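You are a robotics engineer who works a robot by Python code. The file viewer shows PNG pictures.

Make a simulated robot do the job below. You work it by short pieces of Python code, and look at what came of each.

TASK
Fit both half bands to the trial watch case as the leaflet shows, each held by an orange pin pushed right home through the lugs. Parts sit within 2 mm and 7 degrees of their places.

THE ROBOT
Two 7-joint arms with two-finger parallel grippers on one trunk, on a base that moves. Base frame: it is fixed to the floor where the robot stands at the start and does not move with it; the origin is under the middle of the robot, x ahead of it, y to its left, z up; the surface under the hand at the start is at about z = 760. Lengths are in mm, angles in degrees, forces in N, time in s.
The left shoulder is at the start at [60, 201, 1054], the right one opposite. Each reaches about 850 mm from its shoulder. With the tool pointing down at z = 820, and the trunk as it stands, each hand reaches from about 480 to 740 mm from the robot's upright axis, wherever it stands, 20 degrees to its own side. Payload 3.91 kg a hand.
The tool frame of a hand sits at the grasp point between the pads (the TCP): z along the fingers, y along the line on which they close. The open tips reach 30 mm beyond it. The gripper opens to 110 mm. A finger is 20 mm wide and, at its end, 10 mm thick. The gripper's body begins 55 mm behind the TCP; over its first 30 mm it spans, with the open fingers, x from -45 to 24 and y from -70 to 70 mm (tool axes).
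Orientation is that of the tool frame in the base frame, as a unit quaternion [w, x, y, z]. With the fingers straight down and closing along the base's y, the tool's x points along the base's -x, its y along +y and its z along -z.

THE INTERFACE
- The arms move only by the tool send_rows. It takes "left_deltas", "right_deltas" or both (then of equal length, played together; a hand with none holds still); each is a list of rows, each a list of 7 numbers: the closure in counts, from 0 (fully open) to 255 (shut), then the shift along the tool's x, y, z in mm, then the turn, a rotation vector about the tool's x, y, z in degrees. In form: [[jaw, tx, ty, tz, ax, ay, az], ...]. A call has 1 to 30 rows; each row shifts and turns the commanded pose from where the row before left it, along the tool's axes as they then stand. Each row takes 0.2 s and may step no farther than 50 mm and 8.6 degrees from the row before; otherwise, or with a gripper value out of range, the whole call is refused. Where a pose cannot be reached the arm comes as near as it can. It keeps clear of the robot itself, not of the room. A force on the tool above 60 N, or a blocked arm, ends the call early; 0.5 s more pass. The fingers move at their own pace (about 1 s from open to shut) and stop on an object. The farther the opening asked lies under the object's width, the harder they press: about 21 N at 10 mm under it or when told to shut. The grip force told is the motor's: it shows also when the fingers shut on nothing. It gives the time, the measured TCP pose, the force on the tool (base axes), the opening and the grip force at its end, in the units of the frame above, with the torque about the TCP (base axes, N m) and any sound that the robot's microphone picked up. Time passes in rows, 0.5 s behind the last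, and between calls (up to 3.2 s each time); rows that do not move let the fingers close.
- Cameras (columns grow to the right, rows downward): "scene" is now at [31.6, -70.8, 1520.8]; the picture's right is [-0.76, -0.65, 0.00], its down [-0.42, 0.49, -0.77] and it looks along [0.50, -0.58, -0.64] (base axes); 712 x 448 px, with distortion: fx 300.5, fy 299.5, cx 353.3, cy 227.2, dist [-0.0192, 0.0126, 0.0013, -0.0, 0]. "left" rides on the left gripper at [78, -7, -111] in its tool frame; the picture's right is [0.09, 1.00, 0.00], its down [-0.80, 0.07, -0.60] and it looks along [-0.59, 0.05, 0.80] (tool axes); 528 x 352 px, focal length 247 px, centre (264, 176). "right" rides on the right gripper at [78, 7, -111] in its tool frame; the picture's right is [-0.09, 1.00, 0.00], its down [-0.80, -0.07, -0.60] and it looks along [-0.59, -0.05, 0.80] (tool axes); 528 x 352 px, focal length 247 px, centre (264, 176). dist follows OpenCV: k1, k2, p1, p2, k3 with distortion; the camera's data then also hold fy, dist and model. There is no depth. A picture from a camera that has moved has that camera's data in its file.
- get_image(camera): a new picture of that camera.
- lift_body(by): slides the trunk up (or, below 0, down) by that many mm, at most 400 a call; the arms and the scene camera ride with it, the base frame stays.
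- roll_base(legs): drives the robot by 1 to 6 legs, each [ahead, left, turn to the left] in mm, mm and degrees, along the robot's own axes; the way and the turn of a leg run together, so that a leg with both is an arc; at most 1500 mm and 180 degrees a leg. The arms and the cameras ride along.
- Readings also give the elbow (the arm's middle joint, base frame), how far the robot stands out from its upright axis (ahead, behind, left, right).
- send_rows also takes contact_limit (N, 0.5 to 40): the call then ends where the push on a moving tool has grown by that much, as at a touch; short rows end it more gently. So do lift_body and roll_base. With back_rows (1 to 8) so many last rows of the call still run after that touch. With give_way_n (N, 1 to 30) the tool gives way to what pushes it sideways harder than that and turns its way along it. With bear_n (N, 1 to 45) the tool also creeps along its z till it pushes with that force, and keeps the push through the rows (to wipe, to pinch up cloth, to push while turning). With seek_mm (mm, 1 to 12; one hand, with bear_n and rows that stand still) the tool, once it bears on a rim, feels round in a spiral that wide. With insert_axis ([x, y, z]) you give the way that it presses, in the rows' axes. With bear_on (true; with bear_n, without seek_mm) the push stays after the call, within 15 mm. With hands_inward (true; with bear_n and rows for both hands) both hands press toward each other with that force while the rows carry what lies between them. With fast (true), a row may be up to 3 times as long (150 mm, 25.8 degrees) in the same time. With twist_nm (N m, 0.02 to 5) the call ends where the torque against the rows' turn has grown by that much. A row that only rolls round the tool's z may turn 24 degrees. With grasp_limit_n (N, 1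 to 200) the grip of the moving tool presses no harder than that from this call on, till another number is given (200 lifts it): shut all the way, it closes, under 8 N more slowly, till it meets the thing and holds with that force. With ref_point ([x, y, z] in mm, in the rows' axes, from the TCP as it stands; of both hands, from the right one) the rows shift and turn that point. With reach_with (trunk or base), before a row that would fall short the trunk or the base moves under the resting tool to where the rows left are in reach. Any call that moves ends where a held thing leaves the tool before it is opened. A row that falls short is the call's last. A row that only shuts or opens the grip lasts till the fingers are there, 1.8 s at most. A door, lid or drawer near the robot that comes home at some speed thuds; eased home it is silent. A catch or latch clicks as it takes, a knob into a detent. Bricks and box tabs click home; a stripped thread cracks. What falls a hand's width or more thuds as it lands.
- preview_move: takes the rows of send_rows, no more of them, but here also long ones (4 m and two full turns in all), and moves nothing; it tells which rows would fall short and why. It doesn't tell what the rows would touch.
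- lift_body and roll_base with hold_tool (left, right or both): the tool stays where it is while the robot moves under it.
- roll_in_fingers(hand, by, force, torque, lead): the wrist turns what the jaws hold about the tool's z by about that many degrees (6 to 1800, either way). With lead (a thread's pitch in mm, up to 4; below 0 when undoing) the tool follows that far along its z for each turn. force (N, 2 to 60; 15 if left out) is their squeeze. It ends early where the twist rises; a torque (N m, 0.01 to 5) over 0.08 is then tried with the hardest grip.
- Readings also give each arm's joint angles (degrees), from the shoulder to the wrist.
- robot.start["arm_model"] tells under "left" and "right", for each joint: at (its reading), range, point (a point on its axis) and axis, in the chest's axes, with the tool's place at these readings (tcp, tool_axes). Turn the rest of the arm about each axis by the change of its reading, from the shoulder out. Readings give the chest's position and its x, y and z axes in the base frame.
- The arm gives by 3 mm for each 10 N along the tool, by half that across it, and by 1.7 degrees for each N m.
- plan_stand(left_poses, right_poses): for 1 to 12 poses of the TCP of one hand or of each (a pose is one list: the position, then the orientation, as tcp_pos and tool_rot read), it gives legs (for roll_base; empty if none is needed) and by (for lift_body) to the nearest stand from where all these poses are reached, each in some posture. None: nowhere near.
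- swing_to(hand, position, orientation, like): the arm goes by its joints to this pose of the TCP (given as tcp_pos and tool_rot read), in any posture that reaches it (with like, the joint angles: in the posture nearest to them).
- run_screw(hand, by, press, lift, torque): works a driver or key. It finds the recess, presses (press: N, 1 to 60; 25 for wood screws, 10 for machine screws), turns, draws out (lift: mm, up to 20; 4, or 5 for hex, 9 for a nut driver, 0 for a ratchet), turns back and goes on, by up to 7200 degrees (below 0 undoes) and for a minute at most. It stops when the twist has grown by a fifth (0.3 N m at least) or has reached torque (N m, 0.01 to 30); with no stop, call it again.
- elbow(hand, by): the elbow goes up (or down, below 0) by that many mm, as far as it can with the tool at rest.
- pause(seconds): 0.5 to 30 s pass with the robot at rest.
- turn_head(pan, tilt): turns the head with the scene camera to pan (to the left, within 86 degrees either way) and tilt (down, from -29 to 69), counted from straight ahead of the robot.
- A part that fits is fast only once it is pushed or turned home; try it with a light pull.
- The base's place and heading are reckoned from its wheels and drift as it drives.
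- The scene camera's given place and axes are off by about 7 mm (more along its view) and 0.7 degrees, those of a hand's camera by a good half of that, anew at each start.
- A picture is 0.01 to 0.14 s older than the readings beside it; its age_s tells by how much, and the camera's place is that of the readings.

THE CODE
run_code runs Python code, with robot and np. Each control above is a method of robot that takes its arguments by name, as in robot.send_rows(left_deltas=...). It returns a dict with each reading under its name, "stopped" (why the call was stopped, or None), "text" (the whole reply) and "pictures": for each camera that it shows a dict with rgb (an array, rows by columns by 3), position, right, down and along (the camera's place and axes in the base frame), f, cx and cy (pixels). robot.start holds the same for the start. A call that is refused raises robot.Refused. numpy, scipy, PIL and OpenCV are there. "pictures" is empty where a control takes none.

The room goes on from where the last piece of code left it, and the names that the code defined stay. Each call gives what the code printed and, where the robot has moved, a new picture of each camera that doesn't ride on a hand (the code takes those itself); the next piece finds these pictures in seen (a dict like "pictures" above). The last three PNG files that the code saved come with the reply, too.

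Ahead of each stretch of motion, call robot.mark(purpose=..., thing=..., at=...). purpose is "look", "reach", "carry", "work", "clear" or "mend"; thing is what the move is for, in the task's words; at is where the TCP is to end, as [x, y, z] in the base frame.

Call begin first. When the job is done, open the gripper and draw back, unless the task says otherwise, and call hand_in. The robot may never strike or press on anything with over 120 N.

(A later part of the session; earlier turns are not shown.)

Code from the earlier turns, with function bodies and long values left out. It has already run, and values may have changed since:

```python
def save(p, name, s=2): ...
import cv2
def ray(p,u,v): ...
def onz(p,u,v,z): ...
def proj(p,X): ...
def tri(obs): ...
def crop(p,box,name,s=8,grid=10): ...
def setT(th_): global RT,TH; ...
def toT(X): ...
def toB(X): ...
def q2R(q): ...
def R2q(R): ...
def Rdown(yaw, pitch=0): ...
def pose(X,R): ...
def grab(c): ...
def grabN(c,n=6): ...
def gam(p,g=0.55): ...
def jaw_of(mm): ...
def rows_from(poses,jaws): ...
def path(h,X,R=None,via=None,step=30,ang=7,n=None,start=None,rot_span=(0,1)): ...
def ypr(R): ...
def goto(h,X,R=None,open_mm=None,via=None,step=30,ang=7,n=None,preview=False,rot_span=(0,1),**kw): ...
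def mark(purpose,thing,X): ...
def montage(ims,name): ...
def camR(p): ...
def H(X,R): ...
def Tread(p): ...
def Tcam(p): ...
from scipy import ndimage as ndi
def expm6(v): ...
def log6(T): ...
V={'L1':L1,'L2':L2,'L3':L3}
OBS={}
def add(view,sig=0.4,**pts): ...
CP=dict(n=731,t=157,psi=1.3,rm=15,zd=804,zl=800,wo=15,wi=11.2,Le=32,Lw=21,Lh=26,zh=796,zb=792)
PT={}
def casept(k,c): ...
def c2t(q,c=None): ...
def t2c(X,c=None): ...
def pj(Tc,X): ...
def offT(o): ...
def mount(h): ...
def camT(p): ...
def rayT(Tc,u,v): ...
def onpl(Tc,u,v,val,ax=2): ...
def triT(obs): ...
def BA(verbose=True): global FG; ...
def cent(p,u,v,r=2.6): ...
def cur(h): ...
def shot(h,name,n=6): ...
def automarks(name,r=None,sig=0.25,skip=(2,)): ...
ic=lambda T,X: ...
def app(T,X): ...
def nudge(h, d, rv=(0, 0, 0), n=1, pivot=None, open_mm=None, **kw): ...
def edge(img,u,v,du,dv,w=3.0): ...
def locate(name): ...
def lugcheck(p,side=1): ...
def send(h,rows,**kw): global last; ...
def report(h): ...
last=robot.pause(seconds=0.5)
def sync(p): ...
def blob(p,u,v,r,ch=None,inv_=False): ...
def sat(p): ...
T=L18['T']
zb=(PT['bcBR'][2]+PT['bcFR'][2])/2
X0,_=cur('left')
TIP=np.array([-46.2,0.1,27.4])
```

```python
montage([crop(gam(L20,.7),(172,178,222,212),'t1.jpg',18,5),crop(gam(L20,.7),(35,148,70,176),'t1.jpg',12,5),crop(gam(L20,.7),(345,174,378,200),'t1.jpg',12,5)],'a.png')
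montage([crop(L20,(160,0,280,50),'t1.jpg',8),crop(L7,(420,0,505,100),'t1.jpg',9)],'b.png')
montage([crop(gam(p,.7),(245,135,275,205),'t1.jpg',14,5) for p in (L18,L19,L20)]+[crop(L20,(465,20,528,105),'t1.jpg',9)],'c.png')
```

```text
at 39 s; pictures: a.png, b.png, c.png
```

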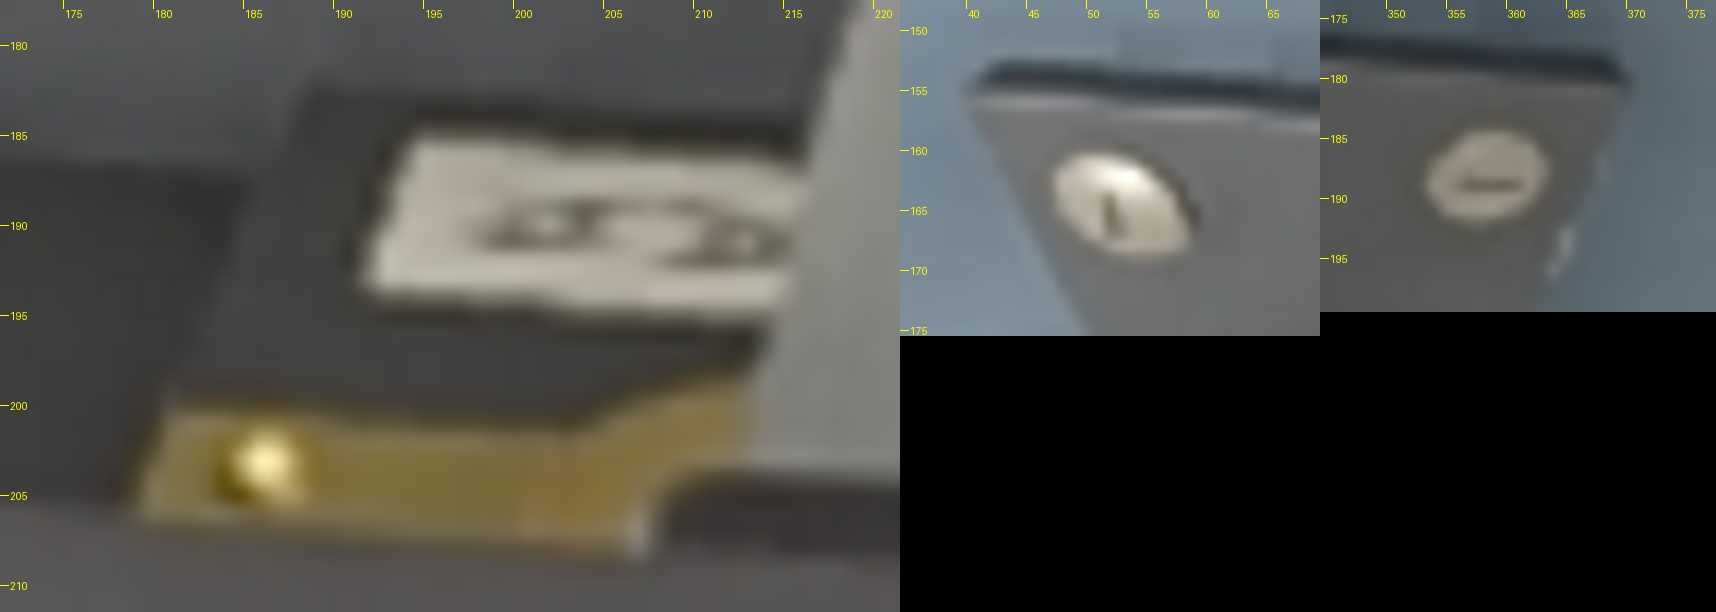

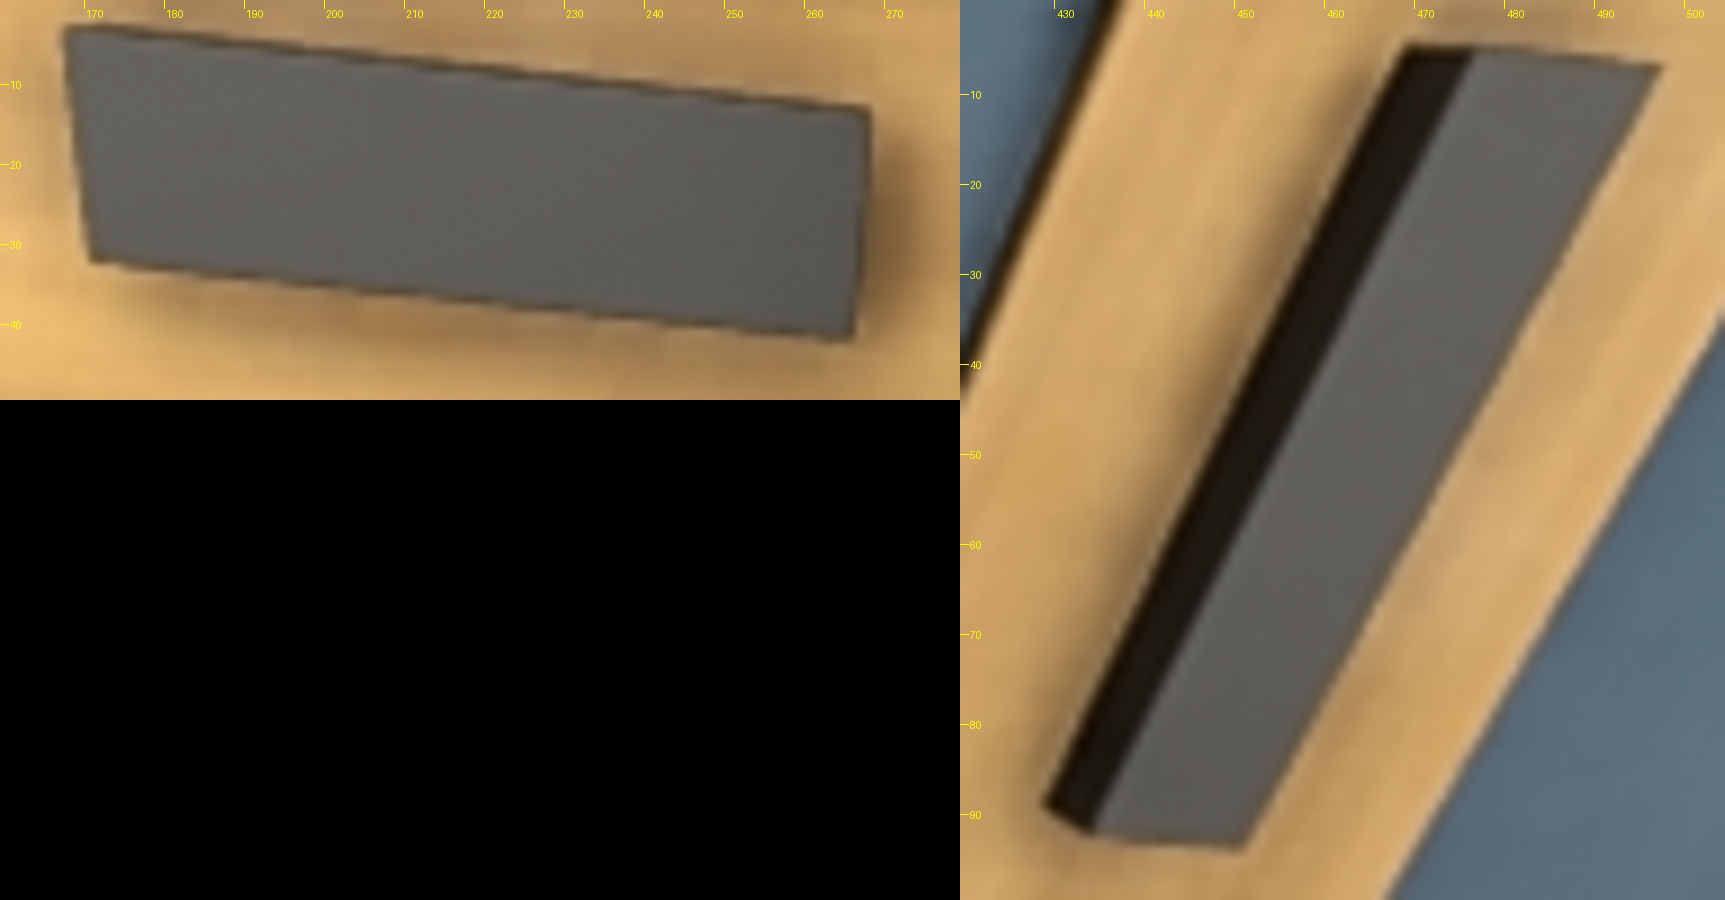

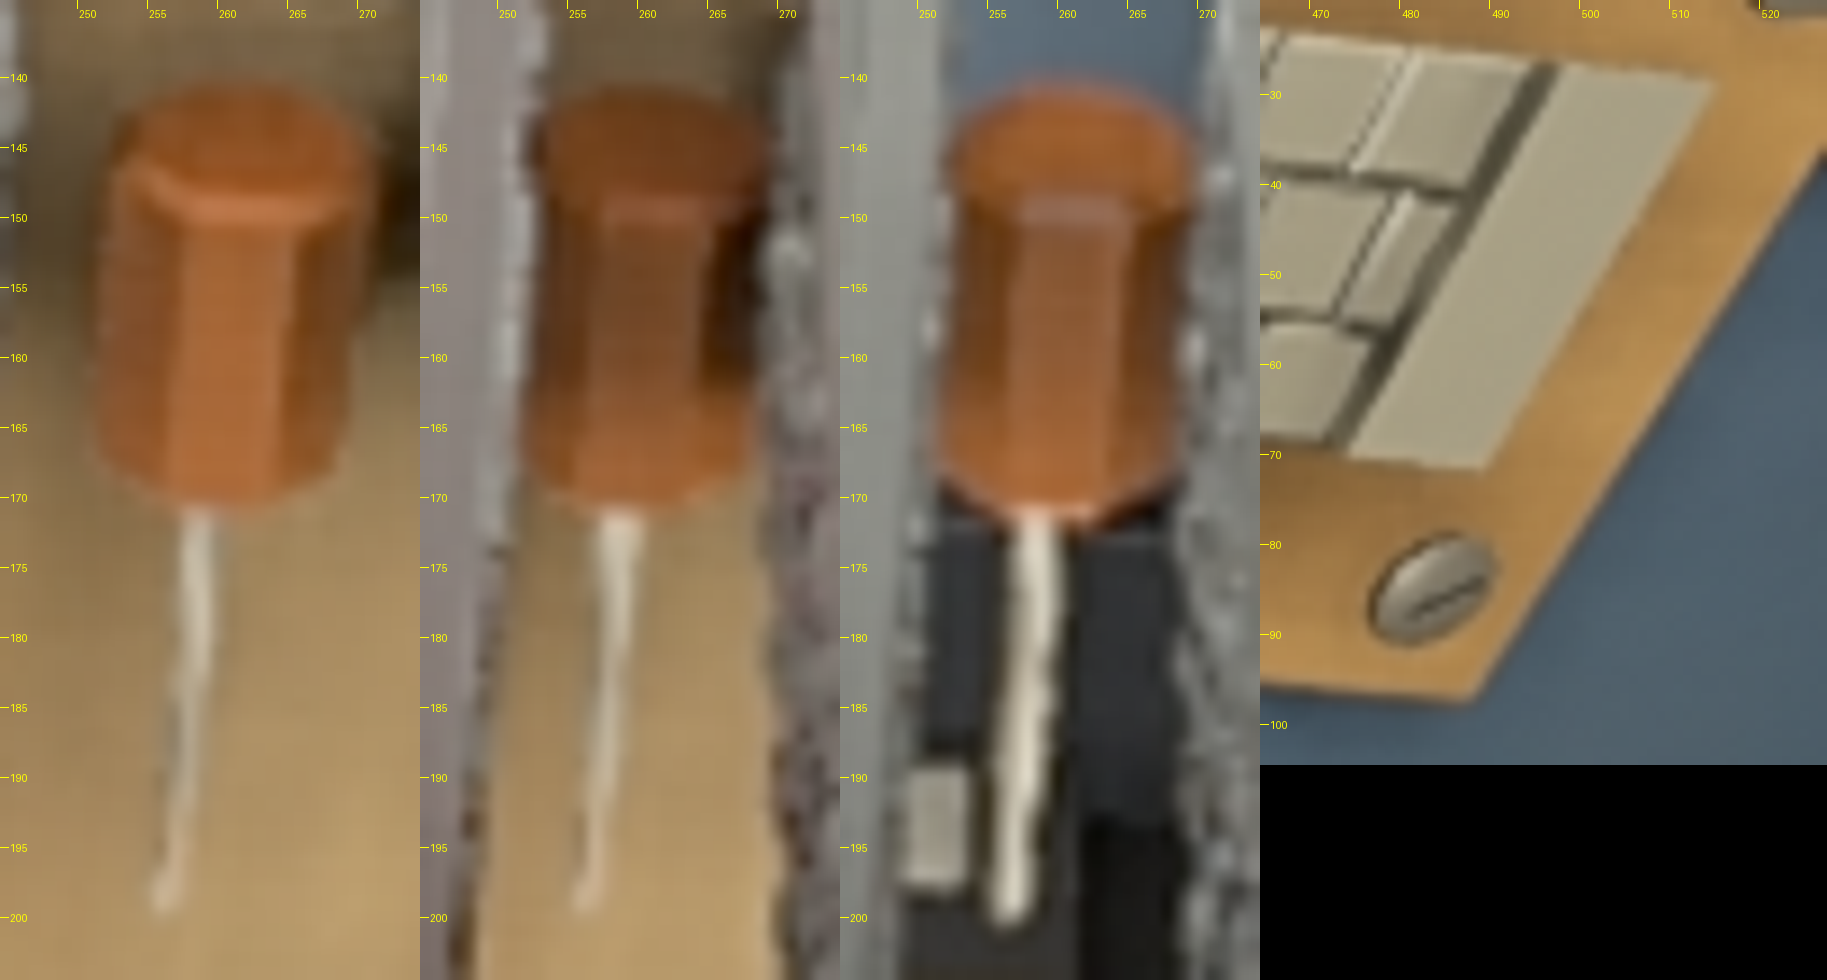

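```python
V['L20']=L20;L20['loose']=3.5
add('L3',lbL=(415.2,81.7),ltL=(422.5,86.4),ltR=(395.3,146.2),lbR=(390,140.2))
add('L4',lbL=(455,120.5),ltL=(466.3,127.8),ltR=(426.2,192.8))
add('L6',lbR=(200.5,156.9),ltR=(198.3,163.6),raBR=(179.3,17.8),raBL=(259.7,24.6),slotfF=(76,141.7),slotfL=(346.3,158))
add('L7',raBR=(477,4.4),raFR=(497.7,6.8),raFL=(451,94.3),raBL=(434,92.5))
add('L20',lbR=(194.5,184.7),ltR=(191.7,193.7),lbL=(253.8,189.1),ltL=(253.7,198.1),RF_h=(186,203.5),RF_b=(180.7,200),LF_b=(260.6,205.4),LF_h=(254.5,208.4),
    fFR=(53,164.6),fFL=(358.4,188.1),slotfF=(52.1,165.6),slotfL=(358.6,188.9),raFR=(167.3,2.6),raFL=(268.5,12.6),raBL=(266.3,42.3),raBR=(170.6,32.2),
    B_endF=(515.4,28.5),B_endB=(489.4,71.8),sBL=(483.7,85),bcBL=(488.4,97.9))
add('L1',B_endF=(451.8,53.6),B_endB=(443.5,71.7),sBL=(442.7,77),bcBL=(446.4,83.5))
BA(2)
T=L20['T'];print(t2c(T[:3,3]),ypr(T[:3,:3]),'tip',t2c(app(T,TIP)), pj(mount('left'),TIP))
print(ic(L18['T'],PT['pin2tip']), onpl(mount('left'),256.5,200,27.4), ic(L18['T'],PT['bcBR']),ic(L18['T'],PT['bcFR']))
```

```text
cost 151.83239483165 n 623
HE {'left': array([ 2.05, -0.74, -3.41, -0.15, -0.14,  0.18]), 'right': array([ 0.,  0., -0.,  0.,  0.,  0.])} [0.3  0.37 0.48 0.09 0.09 0.08 3.   3.   3.   0.35 0.35 0.35]
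OFF {'left': array([-1.89,  0.77, -0.35,  0.13,  0.16, -0.12]), 'right': array([-0., -0., -0., -0., -0.,  0.])} FG [ 9.75 29.95]
{'n': (732.92, 0.26), 't': (162.95, 0.2), 'psi': (1.33, 0.11), 'rm': (13.92, 0.04), 'zd': (800.37, 0.6), 'zl': (796.22, 0.61), 'wo': (14.77, 0.08), 'wi': (10.96, 0.07), 'Le': (31.22, 0.09), 'Lw': (21.22, 0.09), 'Lh': (26.41, 0.11), 'zh': (791.96, 0.63), 'zb': (788.64, 0.64)}
L1 [-1.29 -0.79  0.29  0.17 -0.12 -0.11]
L2 [-0.16 -0.24  0.63  0.07 -0.01 -0.21]
L3 [ 0.19  0.67 -0.18  0.14 -0.23 -0.13]
L4 [ 0.36 -0.08  0.25  0.21 -0.17  0.1 ]
L7 [ 0.55 -0.23 -0.14 -0.03  0.14  0.1 ]
L5 [ 0.13  0.17 -0.62  0.07 -0.44 -0.15]
L6 [-0.5  -0.42  0.16  0.26  0.14 -0.35]
L8 [ 0.17 -0.68 -0.65 -0.17  0.11 -0.08]
L14 [-0.7   0.72 -0.7  -0.09 -0.15  0.18]
L15 [-0.37  0.94 -0.55  0.19  0.15  0.18]
L16 [-0.34  1.4   0.21  0.14 -0.32  0.26]
L17 [-0.42  1.12  0.75  0.17 -0.34  0.35]
L18 [ 0.26 -0.34  0.17 -0.18 -0.06 -0.18]
L20 [ 1.01  0.84  0.65  0.27 -0.06 -0.11]
A_endF [586.71 194.73 777.27]
A_endB [609.03 195.31 776.9 ]
A_tailF [588.5  121.69 774.63]
A_tailB [610.2  122.38 775.07]
sFR [583.37 -71.06 762.74]
sBR [623.13 -70.19 762.58]
fFR [714.29  21.63 764.44]
fFL [708.18 277.64 766.21]
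r2FR [580.9   52.11 769.81]
r2FL [580.54  57.7  770.02]
r2BL [596.58  58.49 770.39]
r2BR [596.78  52.69 770.2 ]
bcFR [575.55 -80.25 761.62]
bcBR [631.54 -79.09 762.26]
pin1tip [622.02   5.67 769.95]
pin2tip [603.35 -27.57 768.41]
fBL [753.11 279.19 764.44]
B_endF [582.58 315.54 779.25]
B_endB [604.76 317.78 777.5 ]
sBL [614.05 327.36 768.43]
bcBL [621.61 336.42 767.85]
fBR [757.73  21.79 765.09]
r1bB [597.81  -7.18 762.02]
r1bF [582.74  -8.52 763.3 ]
r1tB [597.95  -7.59 769.75]
r1tF [582.27  -7.92 769.14]
p1hf [591.89   4.67 769.24]
p2rt [609.59 -73.64 773.49]
slotBR [623.29 -70.26 764.73]
slotfB [758.26  22.35 765.71]
slotfF [714.21  21.77 765.68]
p2hf [607.4  -56.8  770.55]
pk1 [ 621.48 -143.26  760.46]
pk2 [ 566.42 -144.36  760.04]
lbL [718.13 187.82 768.32]
ltL [717.82 188.   779.69]
ltR [718.4  137.84 780.42]
lbR [718.81 137.35 768.57]
raBR [606.02 130.48 770.81]
raBL [604.97 185.11 771.32]
slotfL [705.55 275.52 771.12]
raFR [592.2  130.27 770.5 ]
raFL [590.67 184.88 770.14]
  resid L3 m7 [ 0.62 -0.34]
  resid L2 m1 [-0.86 -0.09]
  resid L7 m6 [-0.07 -0.75]
  resid L8 m6 [-0.09 -0.62]
  resid L15 m6 [-0.18  0.62]
[-69.55  27.21 818.43] [ 1.49 -0.06 -0.29] tip [-23.32  27.31 791.08] [256.3  199.34]
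[-45.73   0.1   27.01] [-46.87   0.3   27.4 ] [  9.28 -20.51  33.04] [ 2.48 35.07 33.87]
at 39 s; pictures: none, as the robot has not moved
```

```python
TIP=np.array([-46.3,0.25,27.2]); HOLE_Z=792.1
def gripmask(p):
    m=np.ones((352,528),np.uint8); M=mount(p['hand']); o=p['opening']/2
    cv2.fillPoly(m,[np.int32([[92,199],[425,219],[460,270],[528,352],[0,352],[0,320],[52,248]])],0)
    for s in(-1,1):
        for (z0,z1,w) in((-62,10,17),(10,30.5,10.7)):
            q=pj(M,[[x,s*y,z] for x in(-10.7,10.7) for y in(o-0.6,o+w+(3 if z0<0 else 0)) for z in(z0,z1)])
            cv2.fillConvexPoly(m,cv2.convexHull(np.int32(np.round(q))),0)
    if p.get('pin') is not None:
        a,b=pj(M,[[0,0,27],p['pin']]); cv2.line(m,tuple(int(round(x)) for x in a),tuple(int(round(x)) for x in b),0,6)
    return m.astype(float)
def track(ref,name,keys=None,r=6,sig=0.3):
    p=globals()[name]; V[name]=p; p.setdefault('loose',3.5); A=ndi.gaussian_filter(ref['flt'].mean(2),0.7);B=ndi.gaussian_filter(p['flt'].mean(2),0.7)
    mA=gripmask(ref);mB=gripmask(p); Ta=camT(ref)
    for it in range(2):
        Tb=camT(p); n=0
        for (v,k),o in list(OBS.items()):
            if v!=ref['name'] or (keys and k not in keys): continue
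            X=casept(k,CP) if casept(k,CP) is not None else PT.get(k)
            if X is None: continue
            OBS.pop((name,k),None)
            d0=pj(Tb,X)-pj(Ta,X); yy,xx=np.mgrid[-r:r+1,-r:r+1]; xa=xx+o[0];ya=yy+o[1]
            sc=((X-Ta[:3,3])@Ta[:3,2])/((X-Tb[:3,3])@Tb[:3,2])
            a=ndi.map_coordinates(A,[ya,xa],order=1); wa=ndi.map_coordinates(mA,[ya,xa],order=0)*np.exp(-(xx**2+yy**2)/r**2)
            def cost(d):
                c=[yy*sc+o[1]+d[1],xx*sc+o[0]+d[0]]; w=wa*wb; b=ndi.map_coordinates(B,c,order=1)
                a0=a-(a*w).sum()/w.sum();b0=b-(b*w).sum()/w.sum(); return 1-(a0*b0*w).sum()/np.sqrt((a0*a0*w).sum()*(b0*b0*w).sum()+1e-9)
            wb=ndi.map_coordinates(mB,[ya+d0[1],xa+d0[0]],order=0)
            if (wa*wb).sum()<0.45*np.exp(-(xx**2+yy**2)/r**2).sum() or wb[r,r]==0: continue
            g=min((cost(d0+[i,j]),i,j) for i in range(-3,4) for j in range(-3,4))
            from scipy.optimize import minimize
            x0=d0+g[1:]; s=minimize(cost,x0,method='Nelder-Mead',options=dict(xatol=.01,fatol=1e-6,initial_simplex=[x0,x0+[.5,0],x0+[0,.5]]))
            if s.fun<0.12: OBS[(name,k)]=(o[0]+s.x[0],o[1]+s.x[1],max(sig,o[2])); n+=1
        T=locate(name)
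    print('tracked',n); return T
L20['pin']=TIP; sync(L20)
def tipgo(p,case_xyz,R=None,**kw):
    sync(p); R=p['T'][:3,:3] if R is None else R
    return goto('left',c2t(case_xyz)-R@TIP,R,**kw)
tipgo(L20,[-16.7,26.41,HOLE_Z],n=3,contact_limit=3)
shot('left','L21');L21['pin']=TIP; T=track(L20,'L21'); print('tip',t2c(app(T,TIP)))
crop(gam(L21,.7),(235,175,285,215),'a.png',22,5)
```

```text
left cmd [669.31 187.65 819.25] [ 1.49 -0.06 -0.29] | read [669.37 187.55 818.4 ] [ 1.62 -0.18 -0.42] 
   F [-0.64  0.19  0.3 ] tq [0.01 0.01 0.  ] open 10.9 grip 20.9 t 40.4
L21 tool by cam [669.26 188.86 818.89] [ 1.63 -0.03 -0.41]
L21 located [-63.39  26.22 819.36] [ 1.56 -0.05 -0.31] cost 6.3
L21 located [-63.39  26.2  819.36] [ 1.56 -0.05 -0.3 ] cost 7.1
tracked 15
tip [-17.06  26.5  792.21]
at 40 s; pictures: scene, a.png
```

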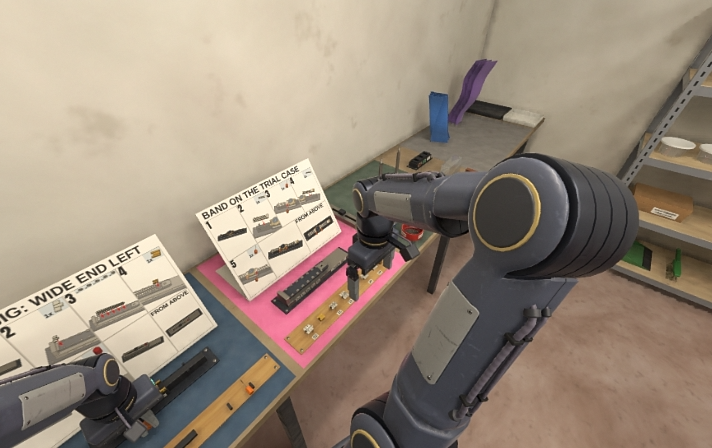

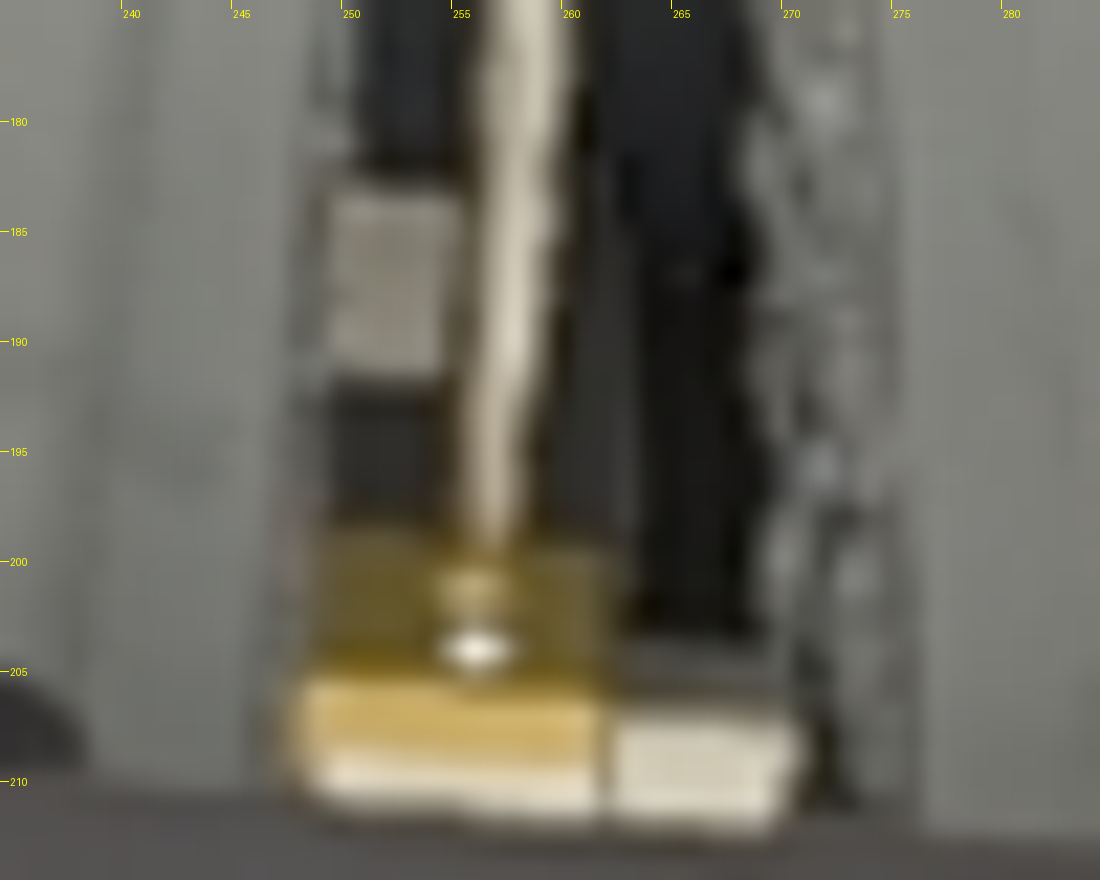

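```python
mark('work','orange pin',c2t([-14.7-16.5,26.4,819.3]))
send('left',[[255,-1.2,0,0,0,0,0]]*8+[[255,0,0,0,0,0,0]]*2,contact_limit=3)
shot('left','L22');L22['pin']=TIP; T=track(L21,'L22'); print('tip',t2c(app(T,TIP)))
crop(gam(L22,.7),(235,135,285,215),'a.png',16,5)
```

```text
left cmd [678.9  187.9  819.26] [ 1.49 -0.06 -0.29] | read [679.29 187.03 818.2 ] [ 1.62 -0.18 -0.42] 
   F [0.32 0.93 0.  ] tq [0.01 0.01 0.01] open 10.9 grip 20.6 t 42.6
    {'left_mean force': array([-0.19,  0.15,  0.33]), 'right_mean force': array([ 0.12,  0.38, -0.1 ])}
L22 tool by cam [678.68 188.64 818.31] [ 1.63 -0.1  -0.28]
L22 located [-53.7   25.95 819.28] [ 1.62 -0.09 -0.28] cost 10.7
L22 located [-53.7   25.95 819.28] [ 1.62 -0.09 -0.28] cost 10.6
tracked 13
tip [ -7.36  26.3  792.15]
at 43 s; pictures: scene, a.png
```

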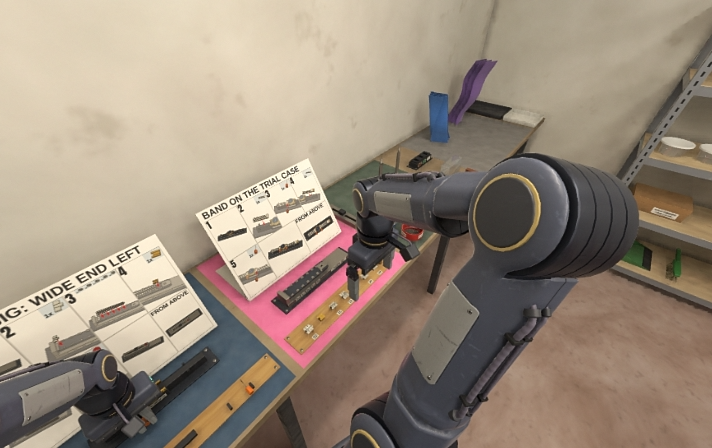

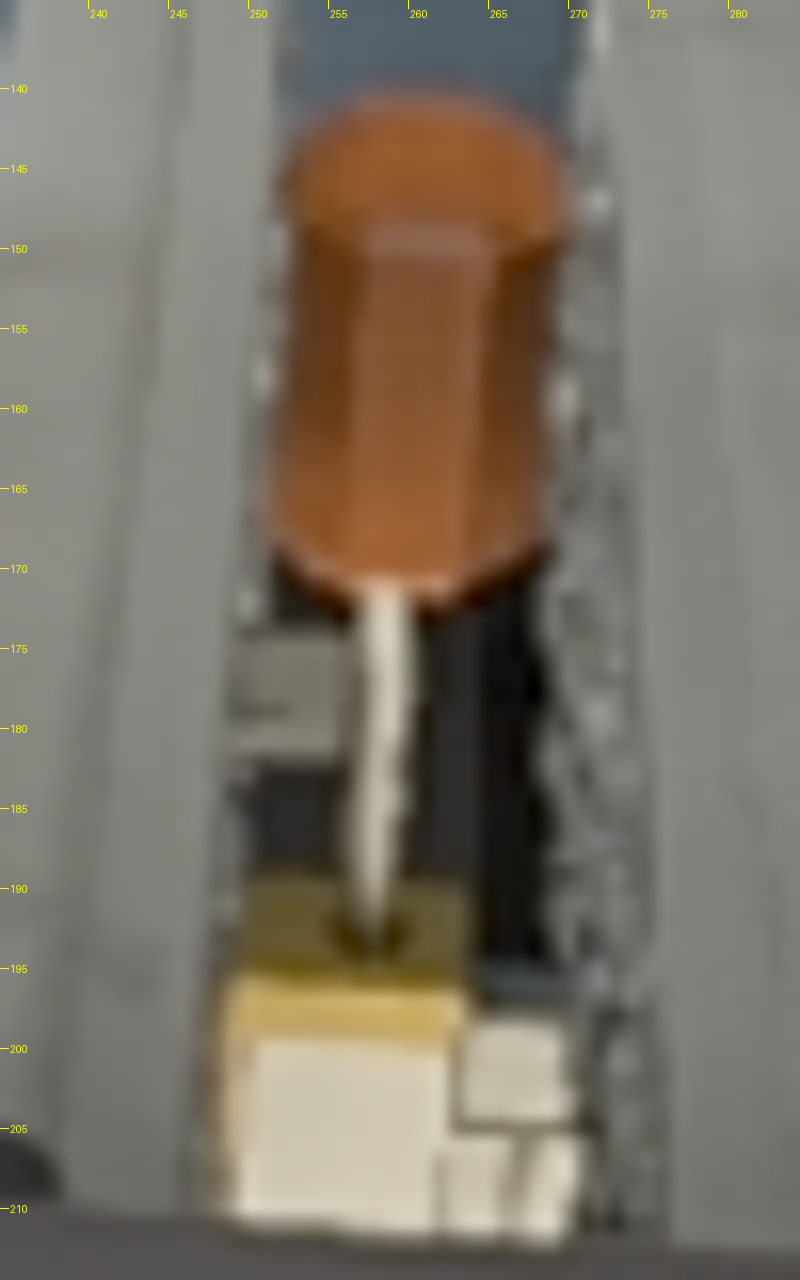

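```python
send('left',[[255,-3,0,0,0,0,0]]*5+[[255,-1.2,0,0,0,0,0]]*6+[[255,0,0,0,0,0,0]]*2,contact_limit=5)
shot('left','L23');L23['pin']=TIP; T=track(L22,'L23'); print('tip',t2c(app(T,TIP)))
crop(gam(L23,.7),(235,135,285,215),'a.png',16,5)
```

```text
left cmd [701.09 188.48 819.29] [ 1.49 -0.06 -0.29] | read [700.81 188.66 819.6 ] [ 1.62 -0.07 -0.47] 
   F [-0.91 -0.24 -0.1 ] tq [-0.    0.01 -0.06] open 10.9 grip 20.9 t 45.4
    {'left_mean force': array([-0.03, -0.26, -0.12]), 'right_mean force': array([-0.01,  0.16, -0.41])}
L23 tool by cam [700.18 189.35 819.01] [ 1.54  0.04 -0.37]
L23 located [-32.32  26.61 819.64] [ 1.67  0.05 -0.34] cost 8.1
L23 located [-32.34  26.61 819.68] [ 1.67  0.05 -0.33] cost 8.6
tracked 9
tip [ 13.93  26.98 792.44]
at 45 s; pictures: scene, a.png
```

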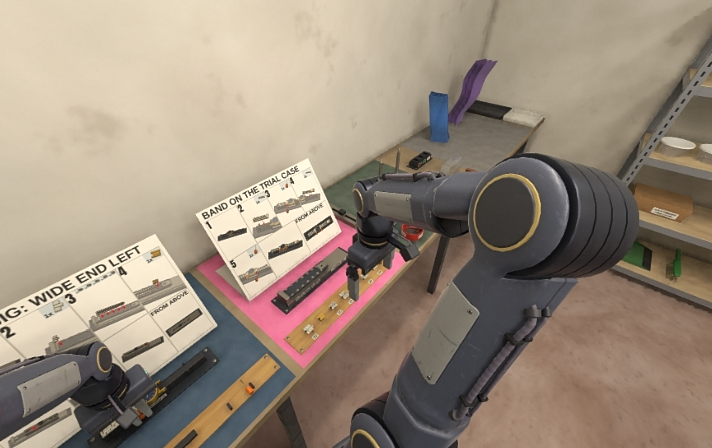

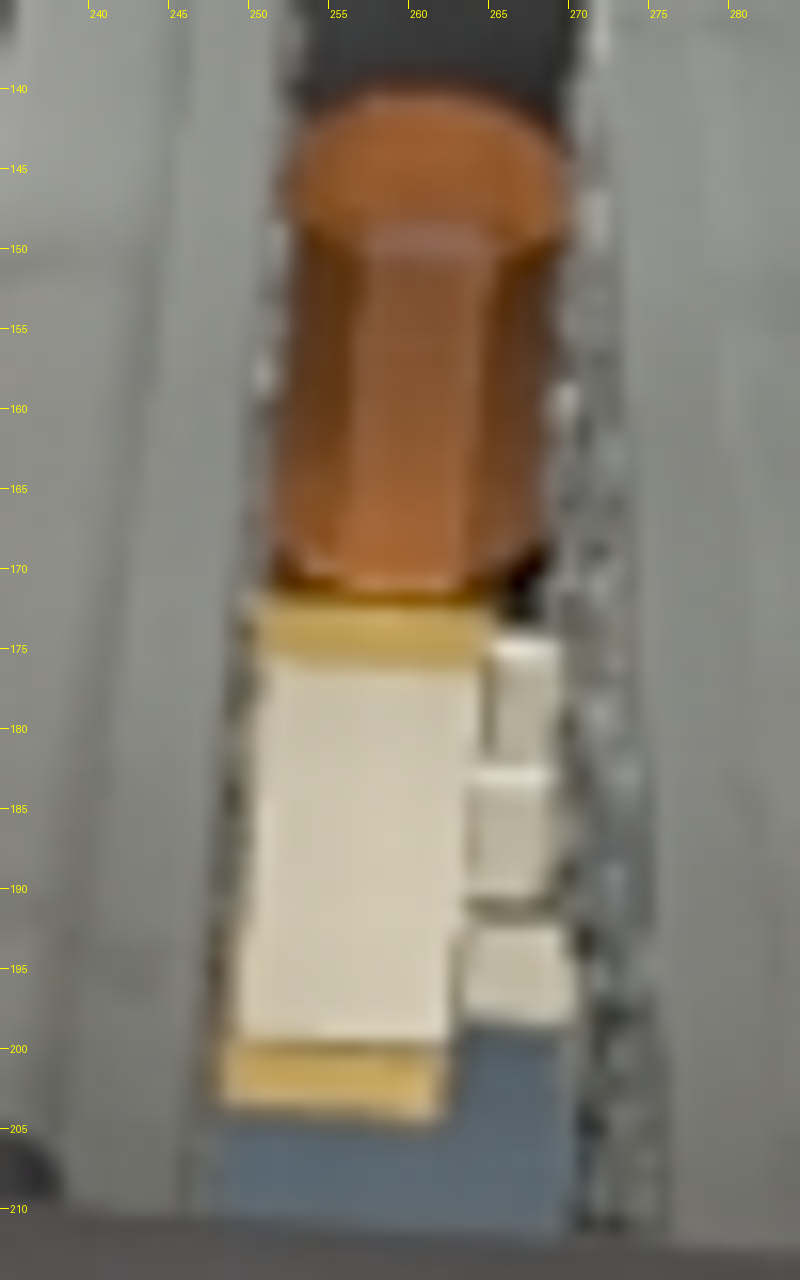

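```python
send('left',[[255,-0.7,0,0,0,0,0]]*7+[[255,0,0,0,0,0,0]]*3,contact_limit=12)
print([l for l in last['text'].split('\n') if 'sound' in l or 'click' in l or 'stop' in l])
shot('left','L24');L24['pin']=TIP; T=track(L23,'L24'); print('tip',t2c(app(T,TIP)))
crop(gam(L24,.7),(235,135,285,215),'a.png',16,5); save(L24,'b.png',2)
```

```text
left cmd [705.99 188.6  819.29] [ 1.49 -0.06 -0.29] | read [703.23 188.32 819.4 ] [ 1.46  0.63 -0.27] 
   F [-8.69 -0.36  0.3 ] tq [-0.01  0.21 -0.03] open 10.9 grip 21.0 t 47.6
    {'left_mean force': array([-8.54, -0.36,  0.61]), 'right_mean force': array([ 0.01, -0.2 , -0.08])}
[]
L24 tool by cam [702.29 188.71 818.54] [ 1.52  0.6  -0.39]
L24 located [-30.15  26.29 819.25] [ 1.54  0.62 -0.34] cost 11.9
L24 located [-30.39  26.26 819.62] [ 1.64  0.69 -0.26] cost 14.9
tracked 9
tip [ 15.58  26.64 791.87]
at 48 s; pictures: scene, a.png, b.png
```

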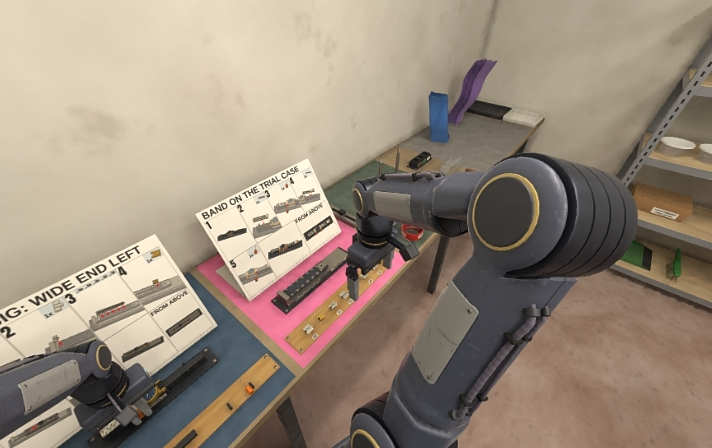

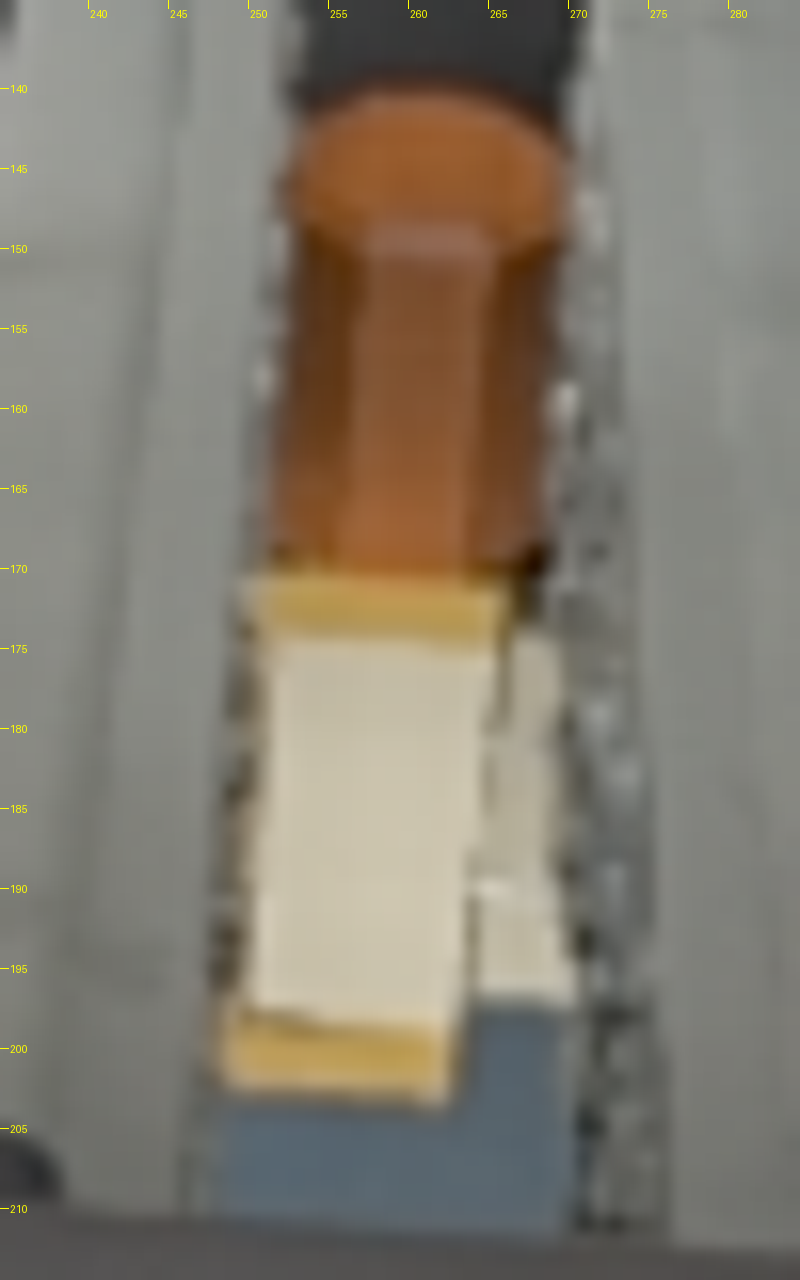

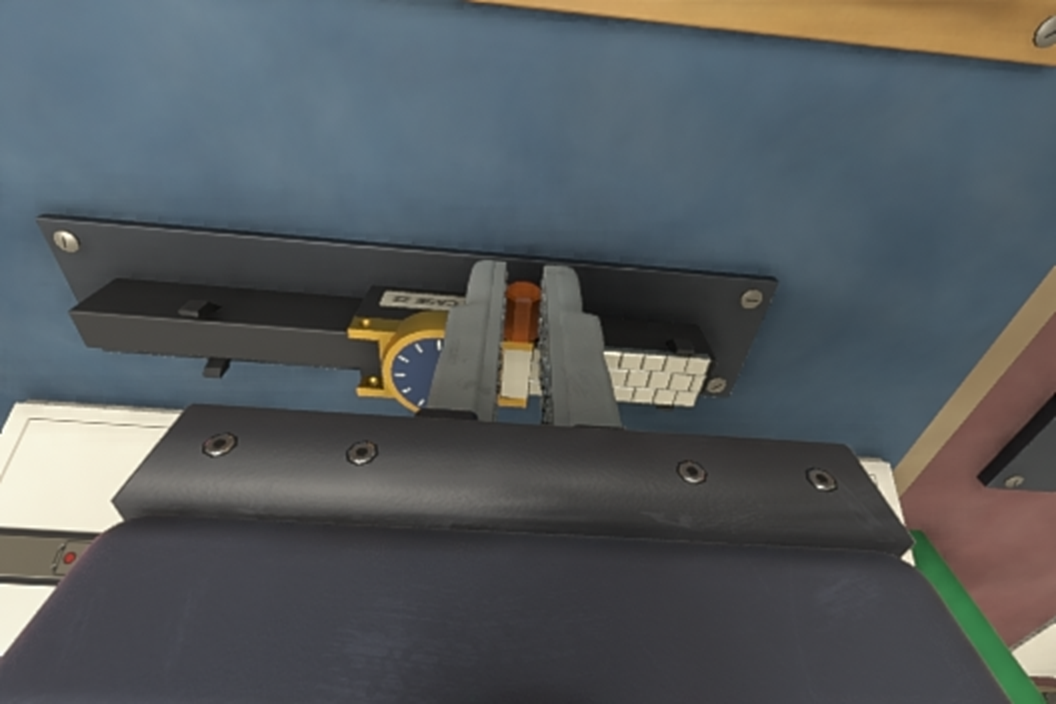

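```python
send('left',[[255,-0.8,0,0,0,0,0]]*3+[[255,0,0,0,0,0,0]]*3)
shot('left','L25');L25['pin']=TIP
send('left',[[255,2.0,0,0,0,0,0]]*3+[[255,0.7,0,0,0,0,0]]*2+[[255,0,0,0,0,0,0]]*4)
shot('left','L26');L26['pin']=TIP; T=track(L23,'L26'); print('tip',t2c(app(T,TIP)))
montage([crop(gam(p,.7),(243,135,277,210),'t1.jpg',13,5) for p in (L23,L24,L25,L26)],'a.png')
```

```text
left cmd [708.39 188.67 819.29] [ 1.49 -0.06 -0.29] | read [703.37 188.32 819.5 ] [ 1.61  1.   -0.29] 
   F [-13.75   0.82   1.6 ] tq [-0.01  0.27 -0.02] open 10.9 grip 20.8 t 48.9
    {'left_mean force': array([-13.69,  -0.31,   1.82]), 'right_mean force': array([0.05, 0.24, 0.19])}
L25 tool by cam [703.02 188.7  818.78] [ 1.46  0.96 -0.23]
left cmd [700.99 188.47 819.28] [ 1.49 -0.06 -0.29] | read [701.3  189.03 818.8 ] [ 1.62 -0.03 -0.36] 
   F [ 1.28 -0.1  -0.1 ] tq [0.01 0.01 0.01] open 10.9 grip 21.2 t 50.8
    {'left_mean force': array([ 0.28,  0.04, -1.  ]), 'right_mean force': array([-0.11, -0.16,  0.01])}
L26 tool by cam [700.63 188.9  819.45] [ 1.48 -0.15 -0.38]
L26 located [-32.17  26.5  819.52] [ 1.67 -0.01 -0.32] cost 8.6
L26 located [-32.18  26.5  819.54] [ 1.68 -0.01 -0.31] cost 8.8
tracked 9
tip [ 14.12  26.88 792.34]
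at 51 s; pictures: scene, a.png
```

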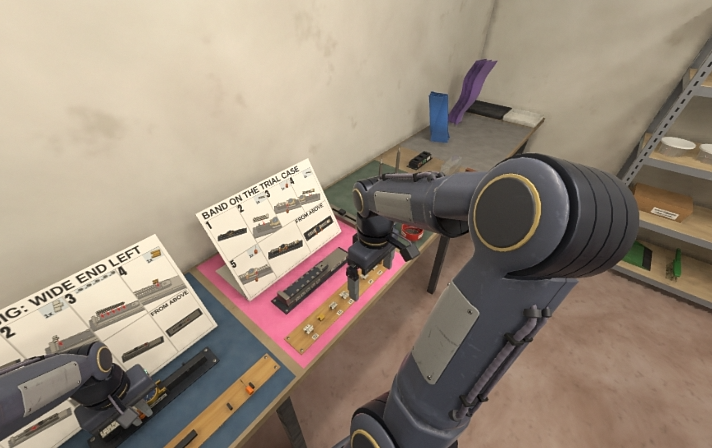

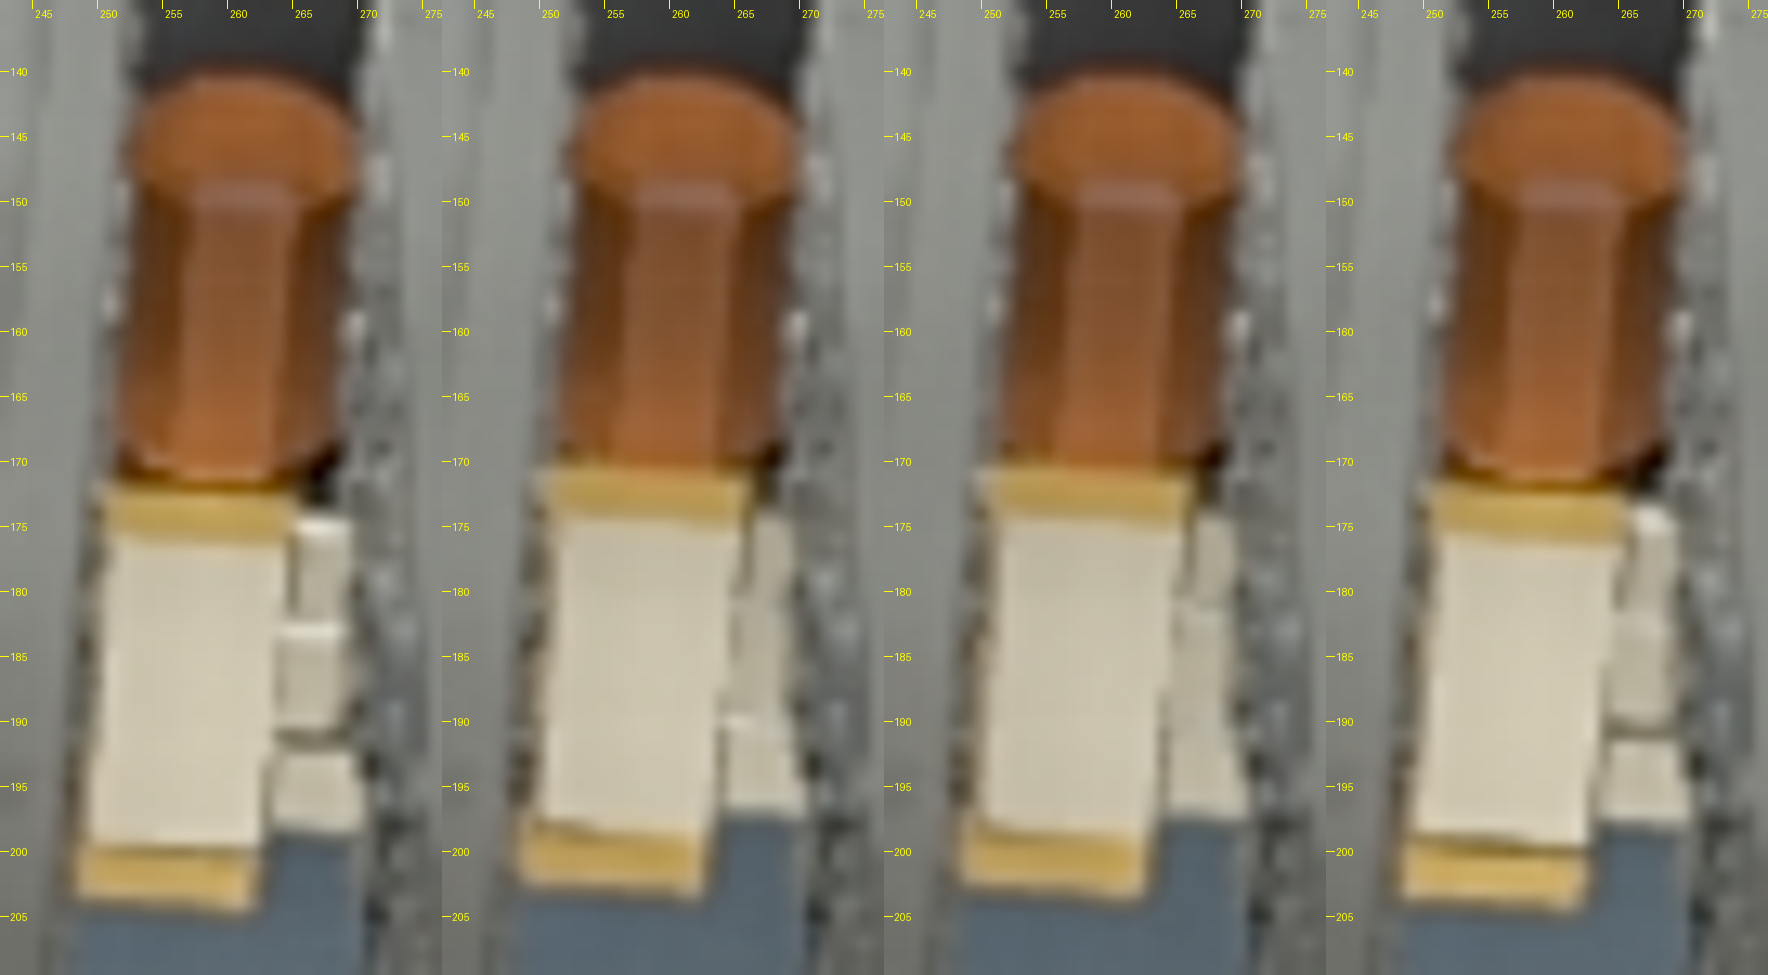

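```python
send('left',[[255,-1.5,0,0,0,0,0]]*8+[[255,0,0,0,0,0,0]]*3,contact_limit=28)
print([l for l in last['text'].split('\n') if 'sound' in l or 'click' in l or 'stop' in l])
shot('left','L27');L27['pin']=TIP
montage([crop(gam(p,.7),(243,135,277,210),'t1.jpg',13,5) for p in (L24,L25,L27)],'a.png')
```

```text
left cmd [712.99 188.79 819.3 ] [ 1.49 -0.06 -0.29] | read [704.9  189.22 819.  ] [ 1.46  1.61 -0.3 ] 
   F [-19.71  -1.01   2.7 ] tq [-0.01  0.56 -0.02] open 11.0 grip 21.3 t 53.2
    {'left_mean force': array([-20.45,  -1.5 ,   2.42]), 'right_mean force': array([-0.05,  0.21,  0.01])}
[]
L27 tool by cam [704.65 187.39 820.04] [ 1.39  1.59 -0.3 ]
at 53 s; pictures: scene, a.png
```

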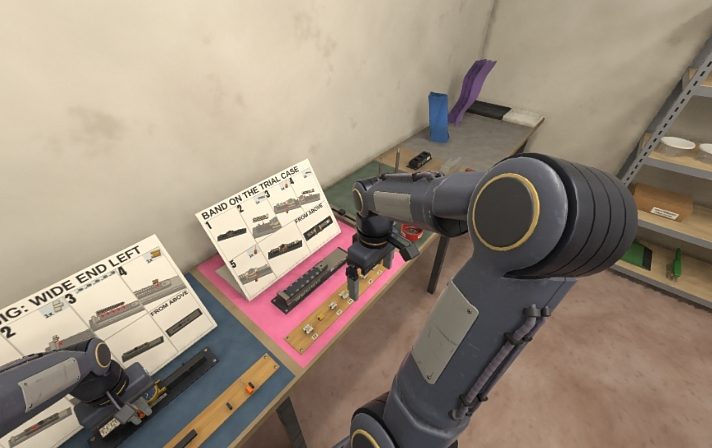

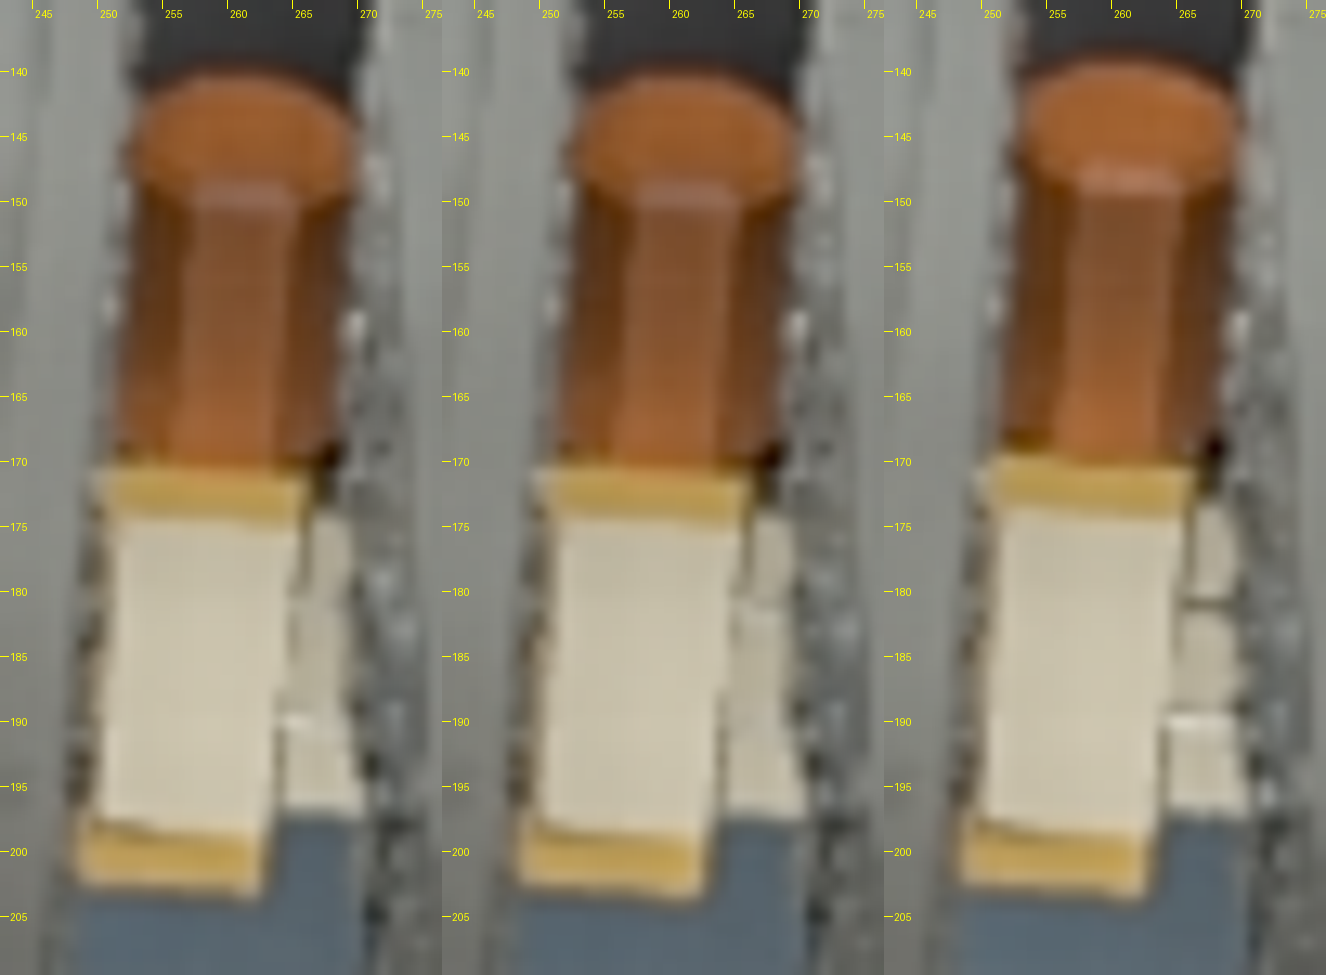

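```python
send('left',[[255,2.4,0,0,0,0,0]]*4+[[255,0.6,0,0,0,0,0]]*2+[[255,0,0,0,0,0,0]]*4)
shot('left','L28');L28['pin']=TIP; T=track(L23,'L28')
montage([crop(gam(p,.7),(243,135,277,210),'t1.jpg',13,5) for p in (L26,L27,L28)],'a.png')
```

```text
left cmd [702.19 188.51 819.29] [ 1.49 -0.06 -0.29] | read [703.22 188.46 818.  ] [ 1.62  0.08 -0.41] 
   F [ 0.57  0.02 -1.7 ] tq [0.   0.12 0.02] open 10.9 grip 21.0 t 55.3
    {'left_mean force': array([-0.06, -0.31, -1.66]), 'right_mean force': array([-0.22, -0.  , -0.12])}
L28 tool by cam [702.29 188.71 817.93] [ 1.52  0.17 -0.32]
L28 located [-29.8   26.34 818.5 ] [ 1.63  0.12 -0.38] cost 6.8
L28 located [-29.8   26.34 818.5 ] [ 1.62  0.12 -0.38] cost 6.8
tracked 8
at 55 s; pictures: scene, a.png
```

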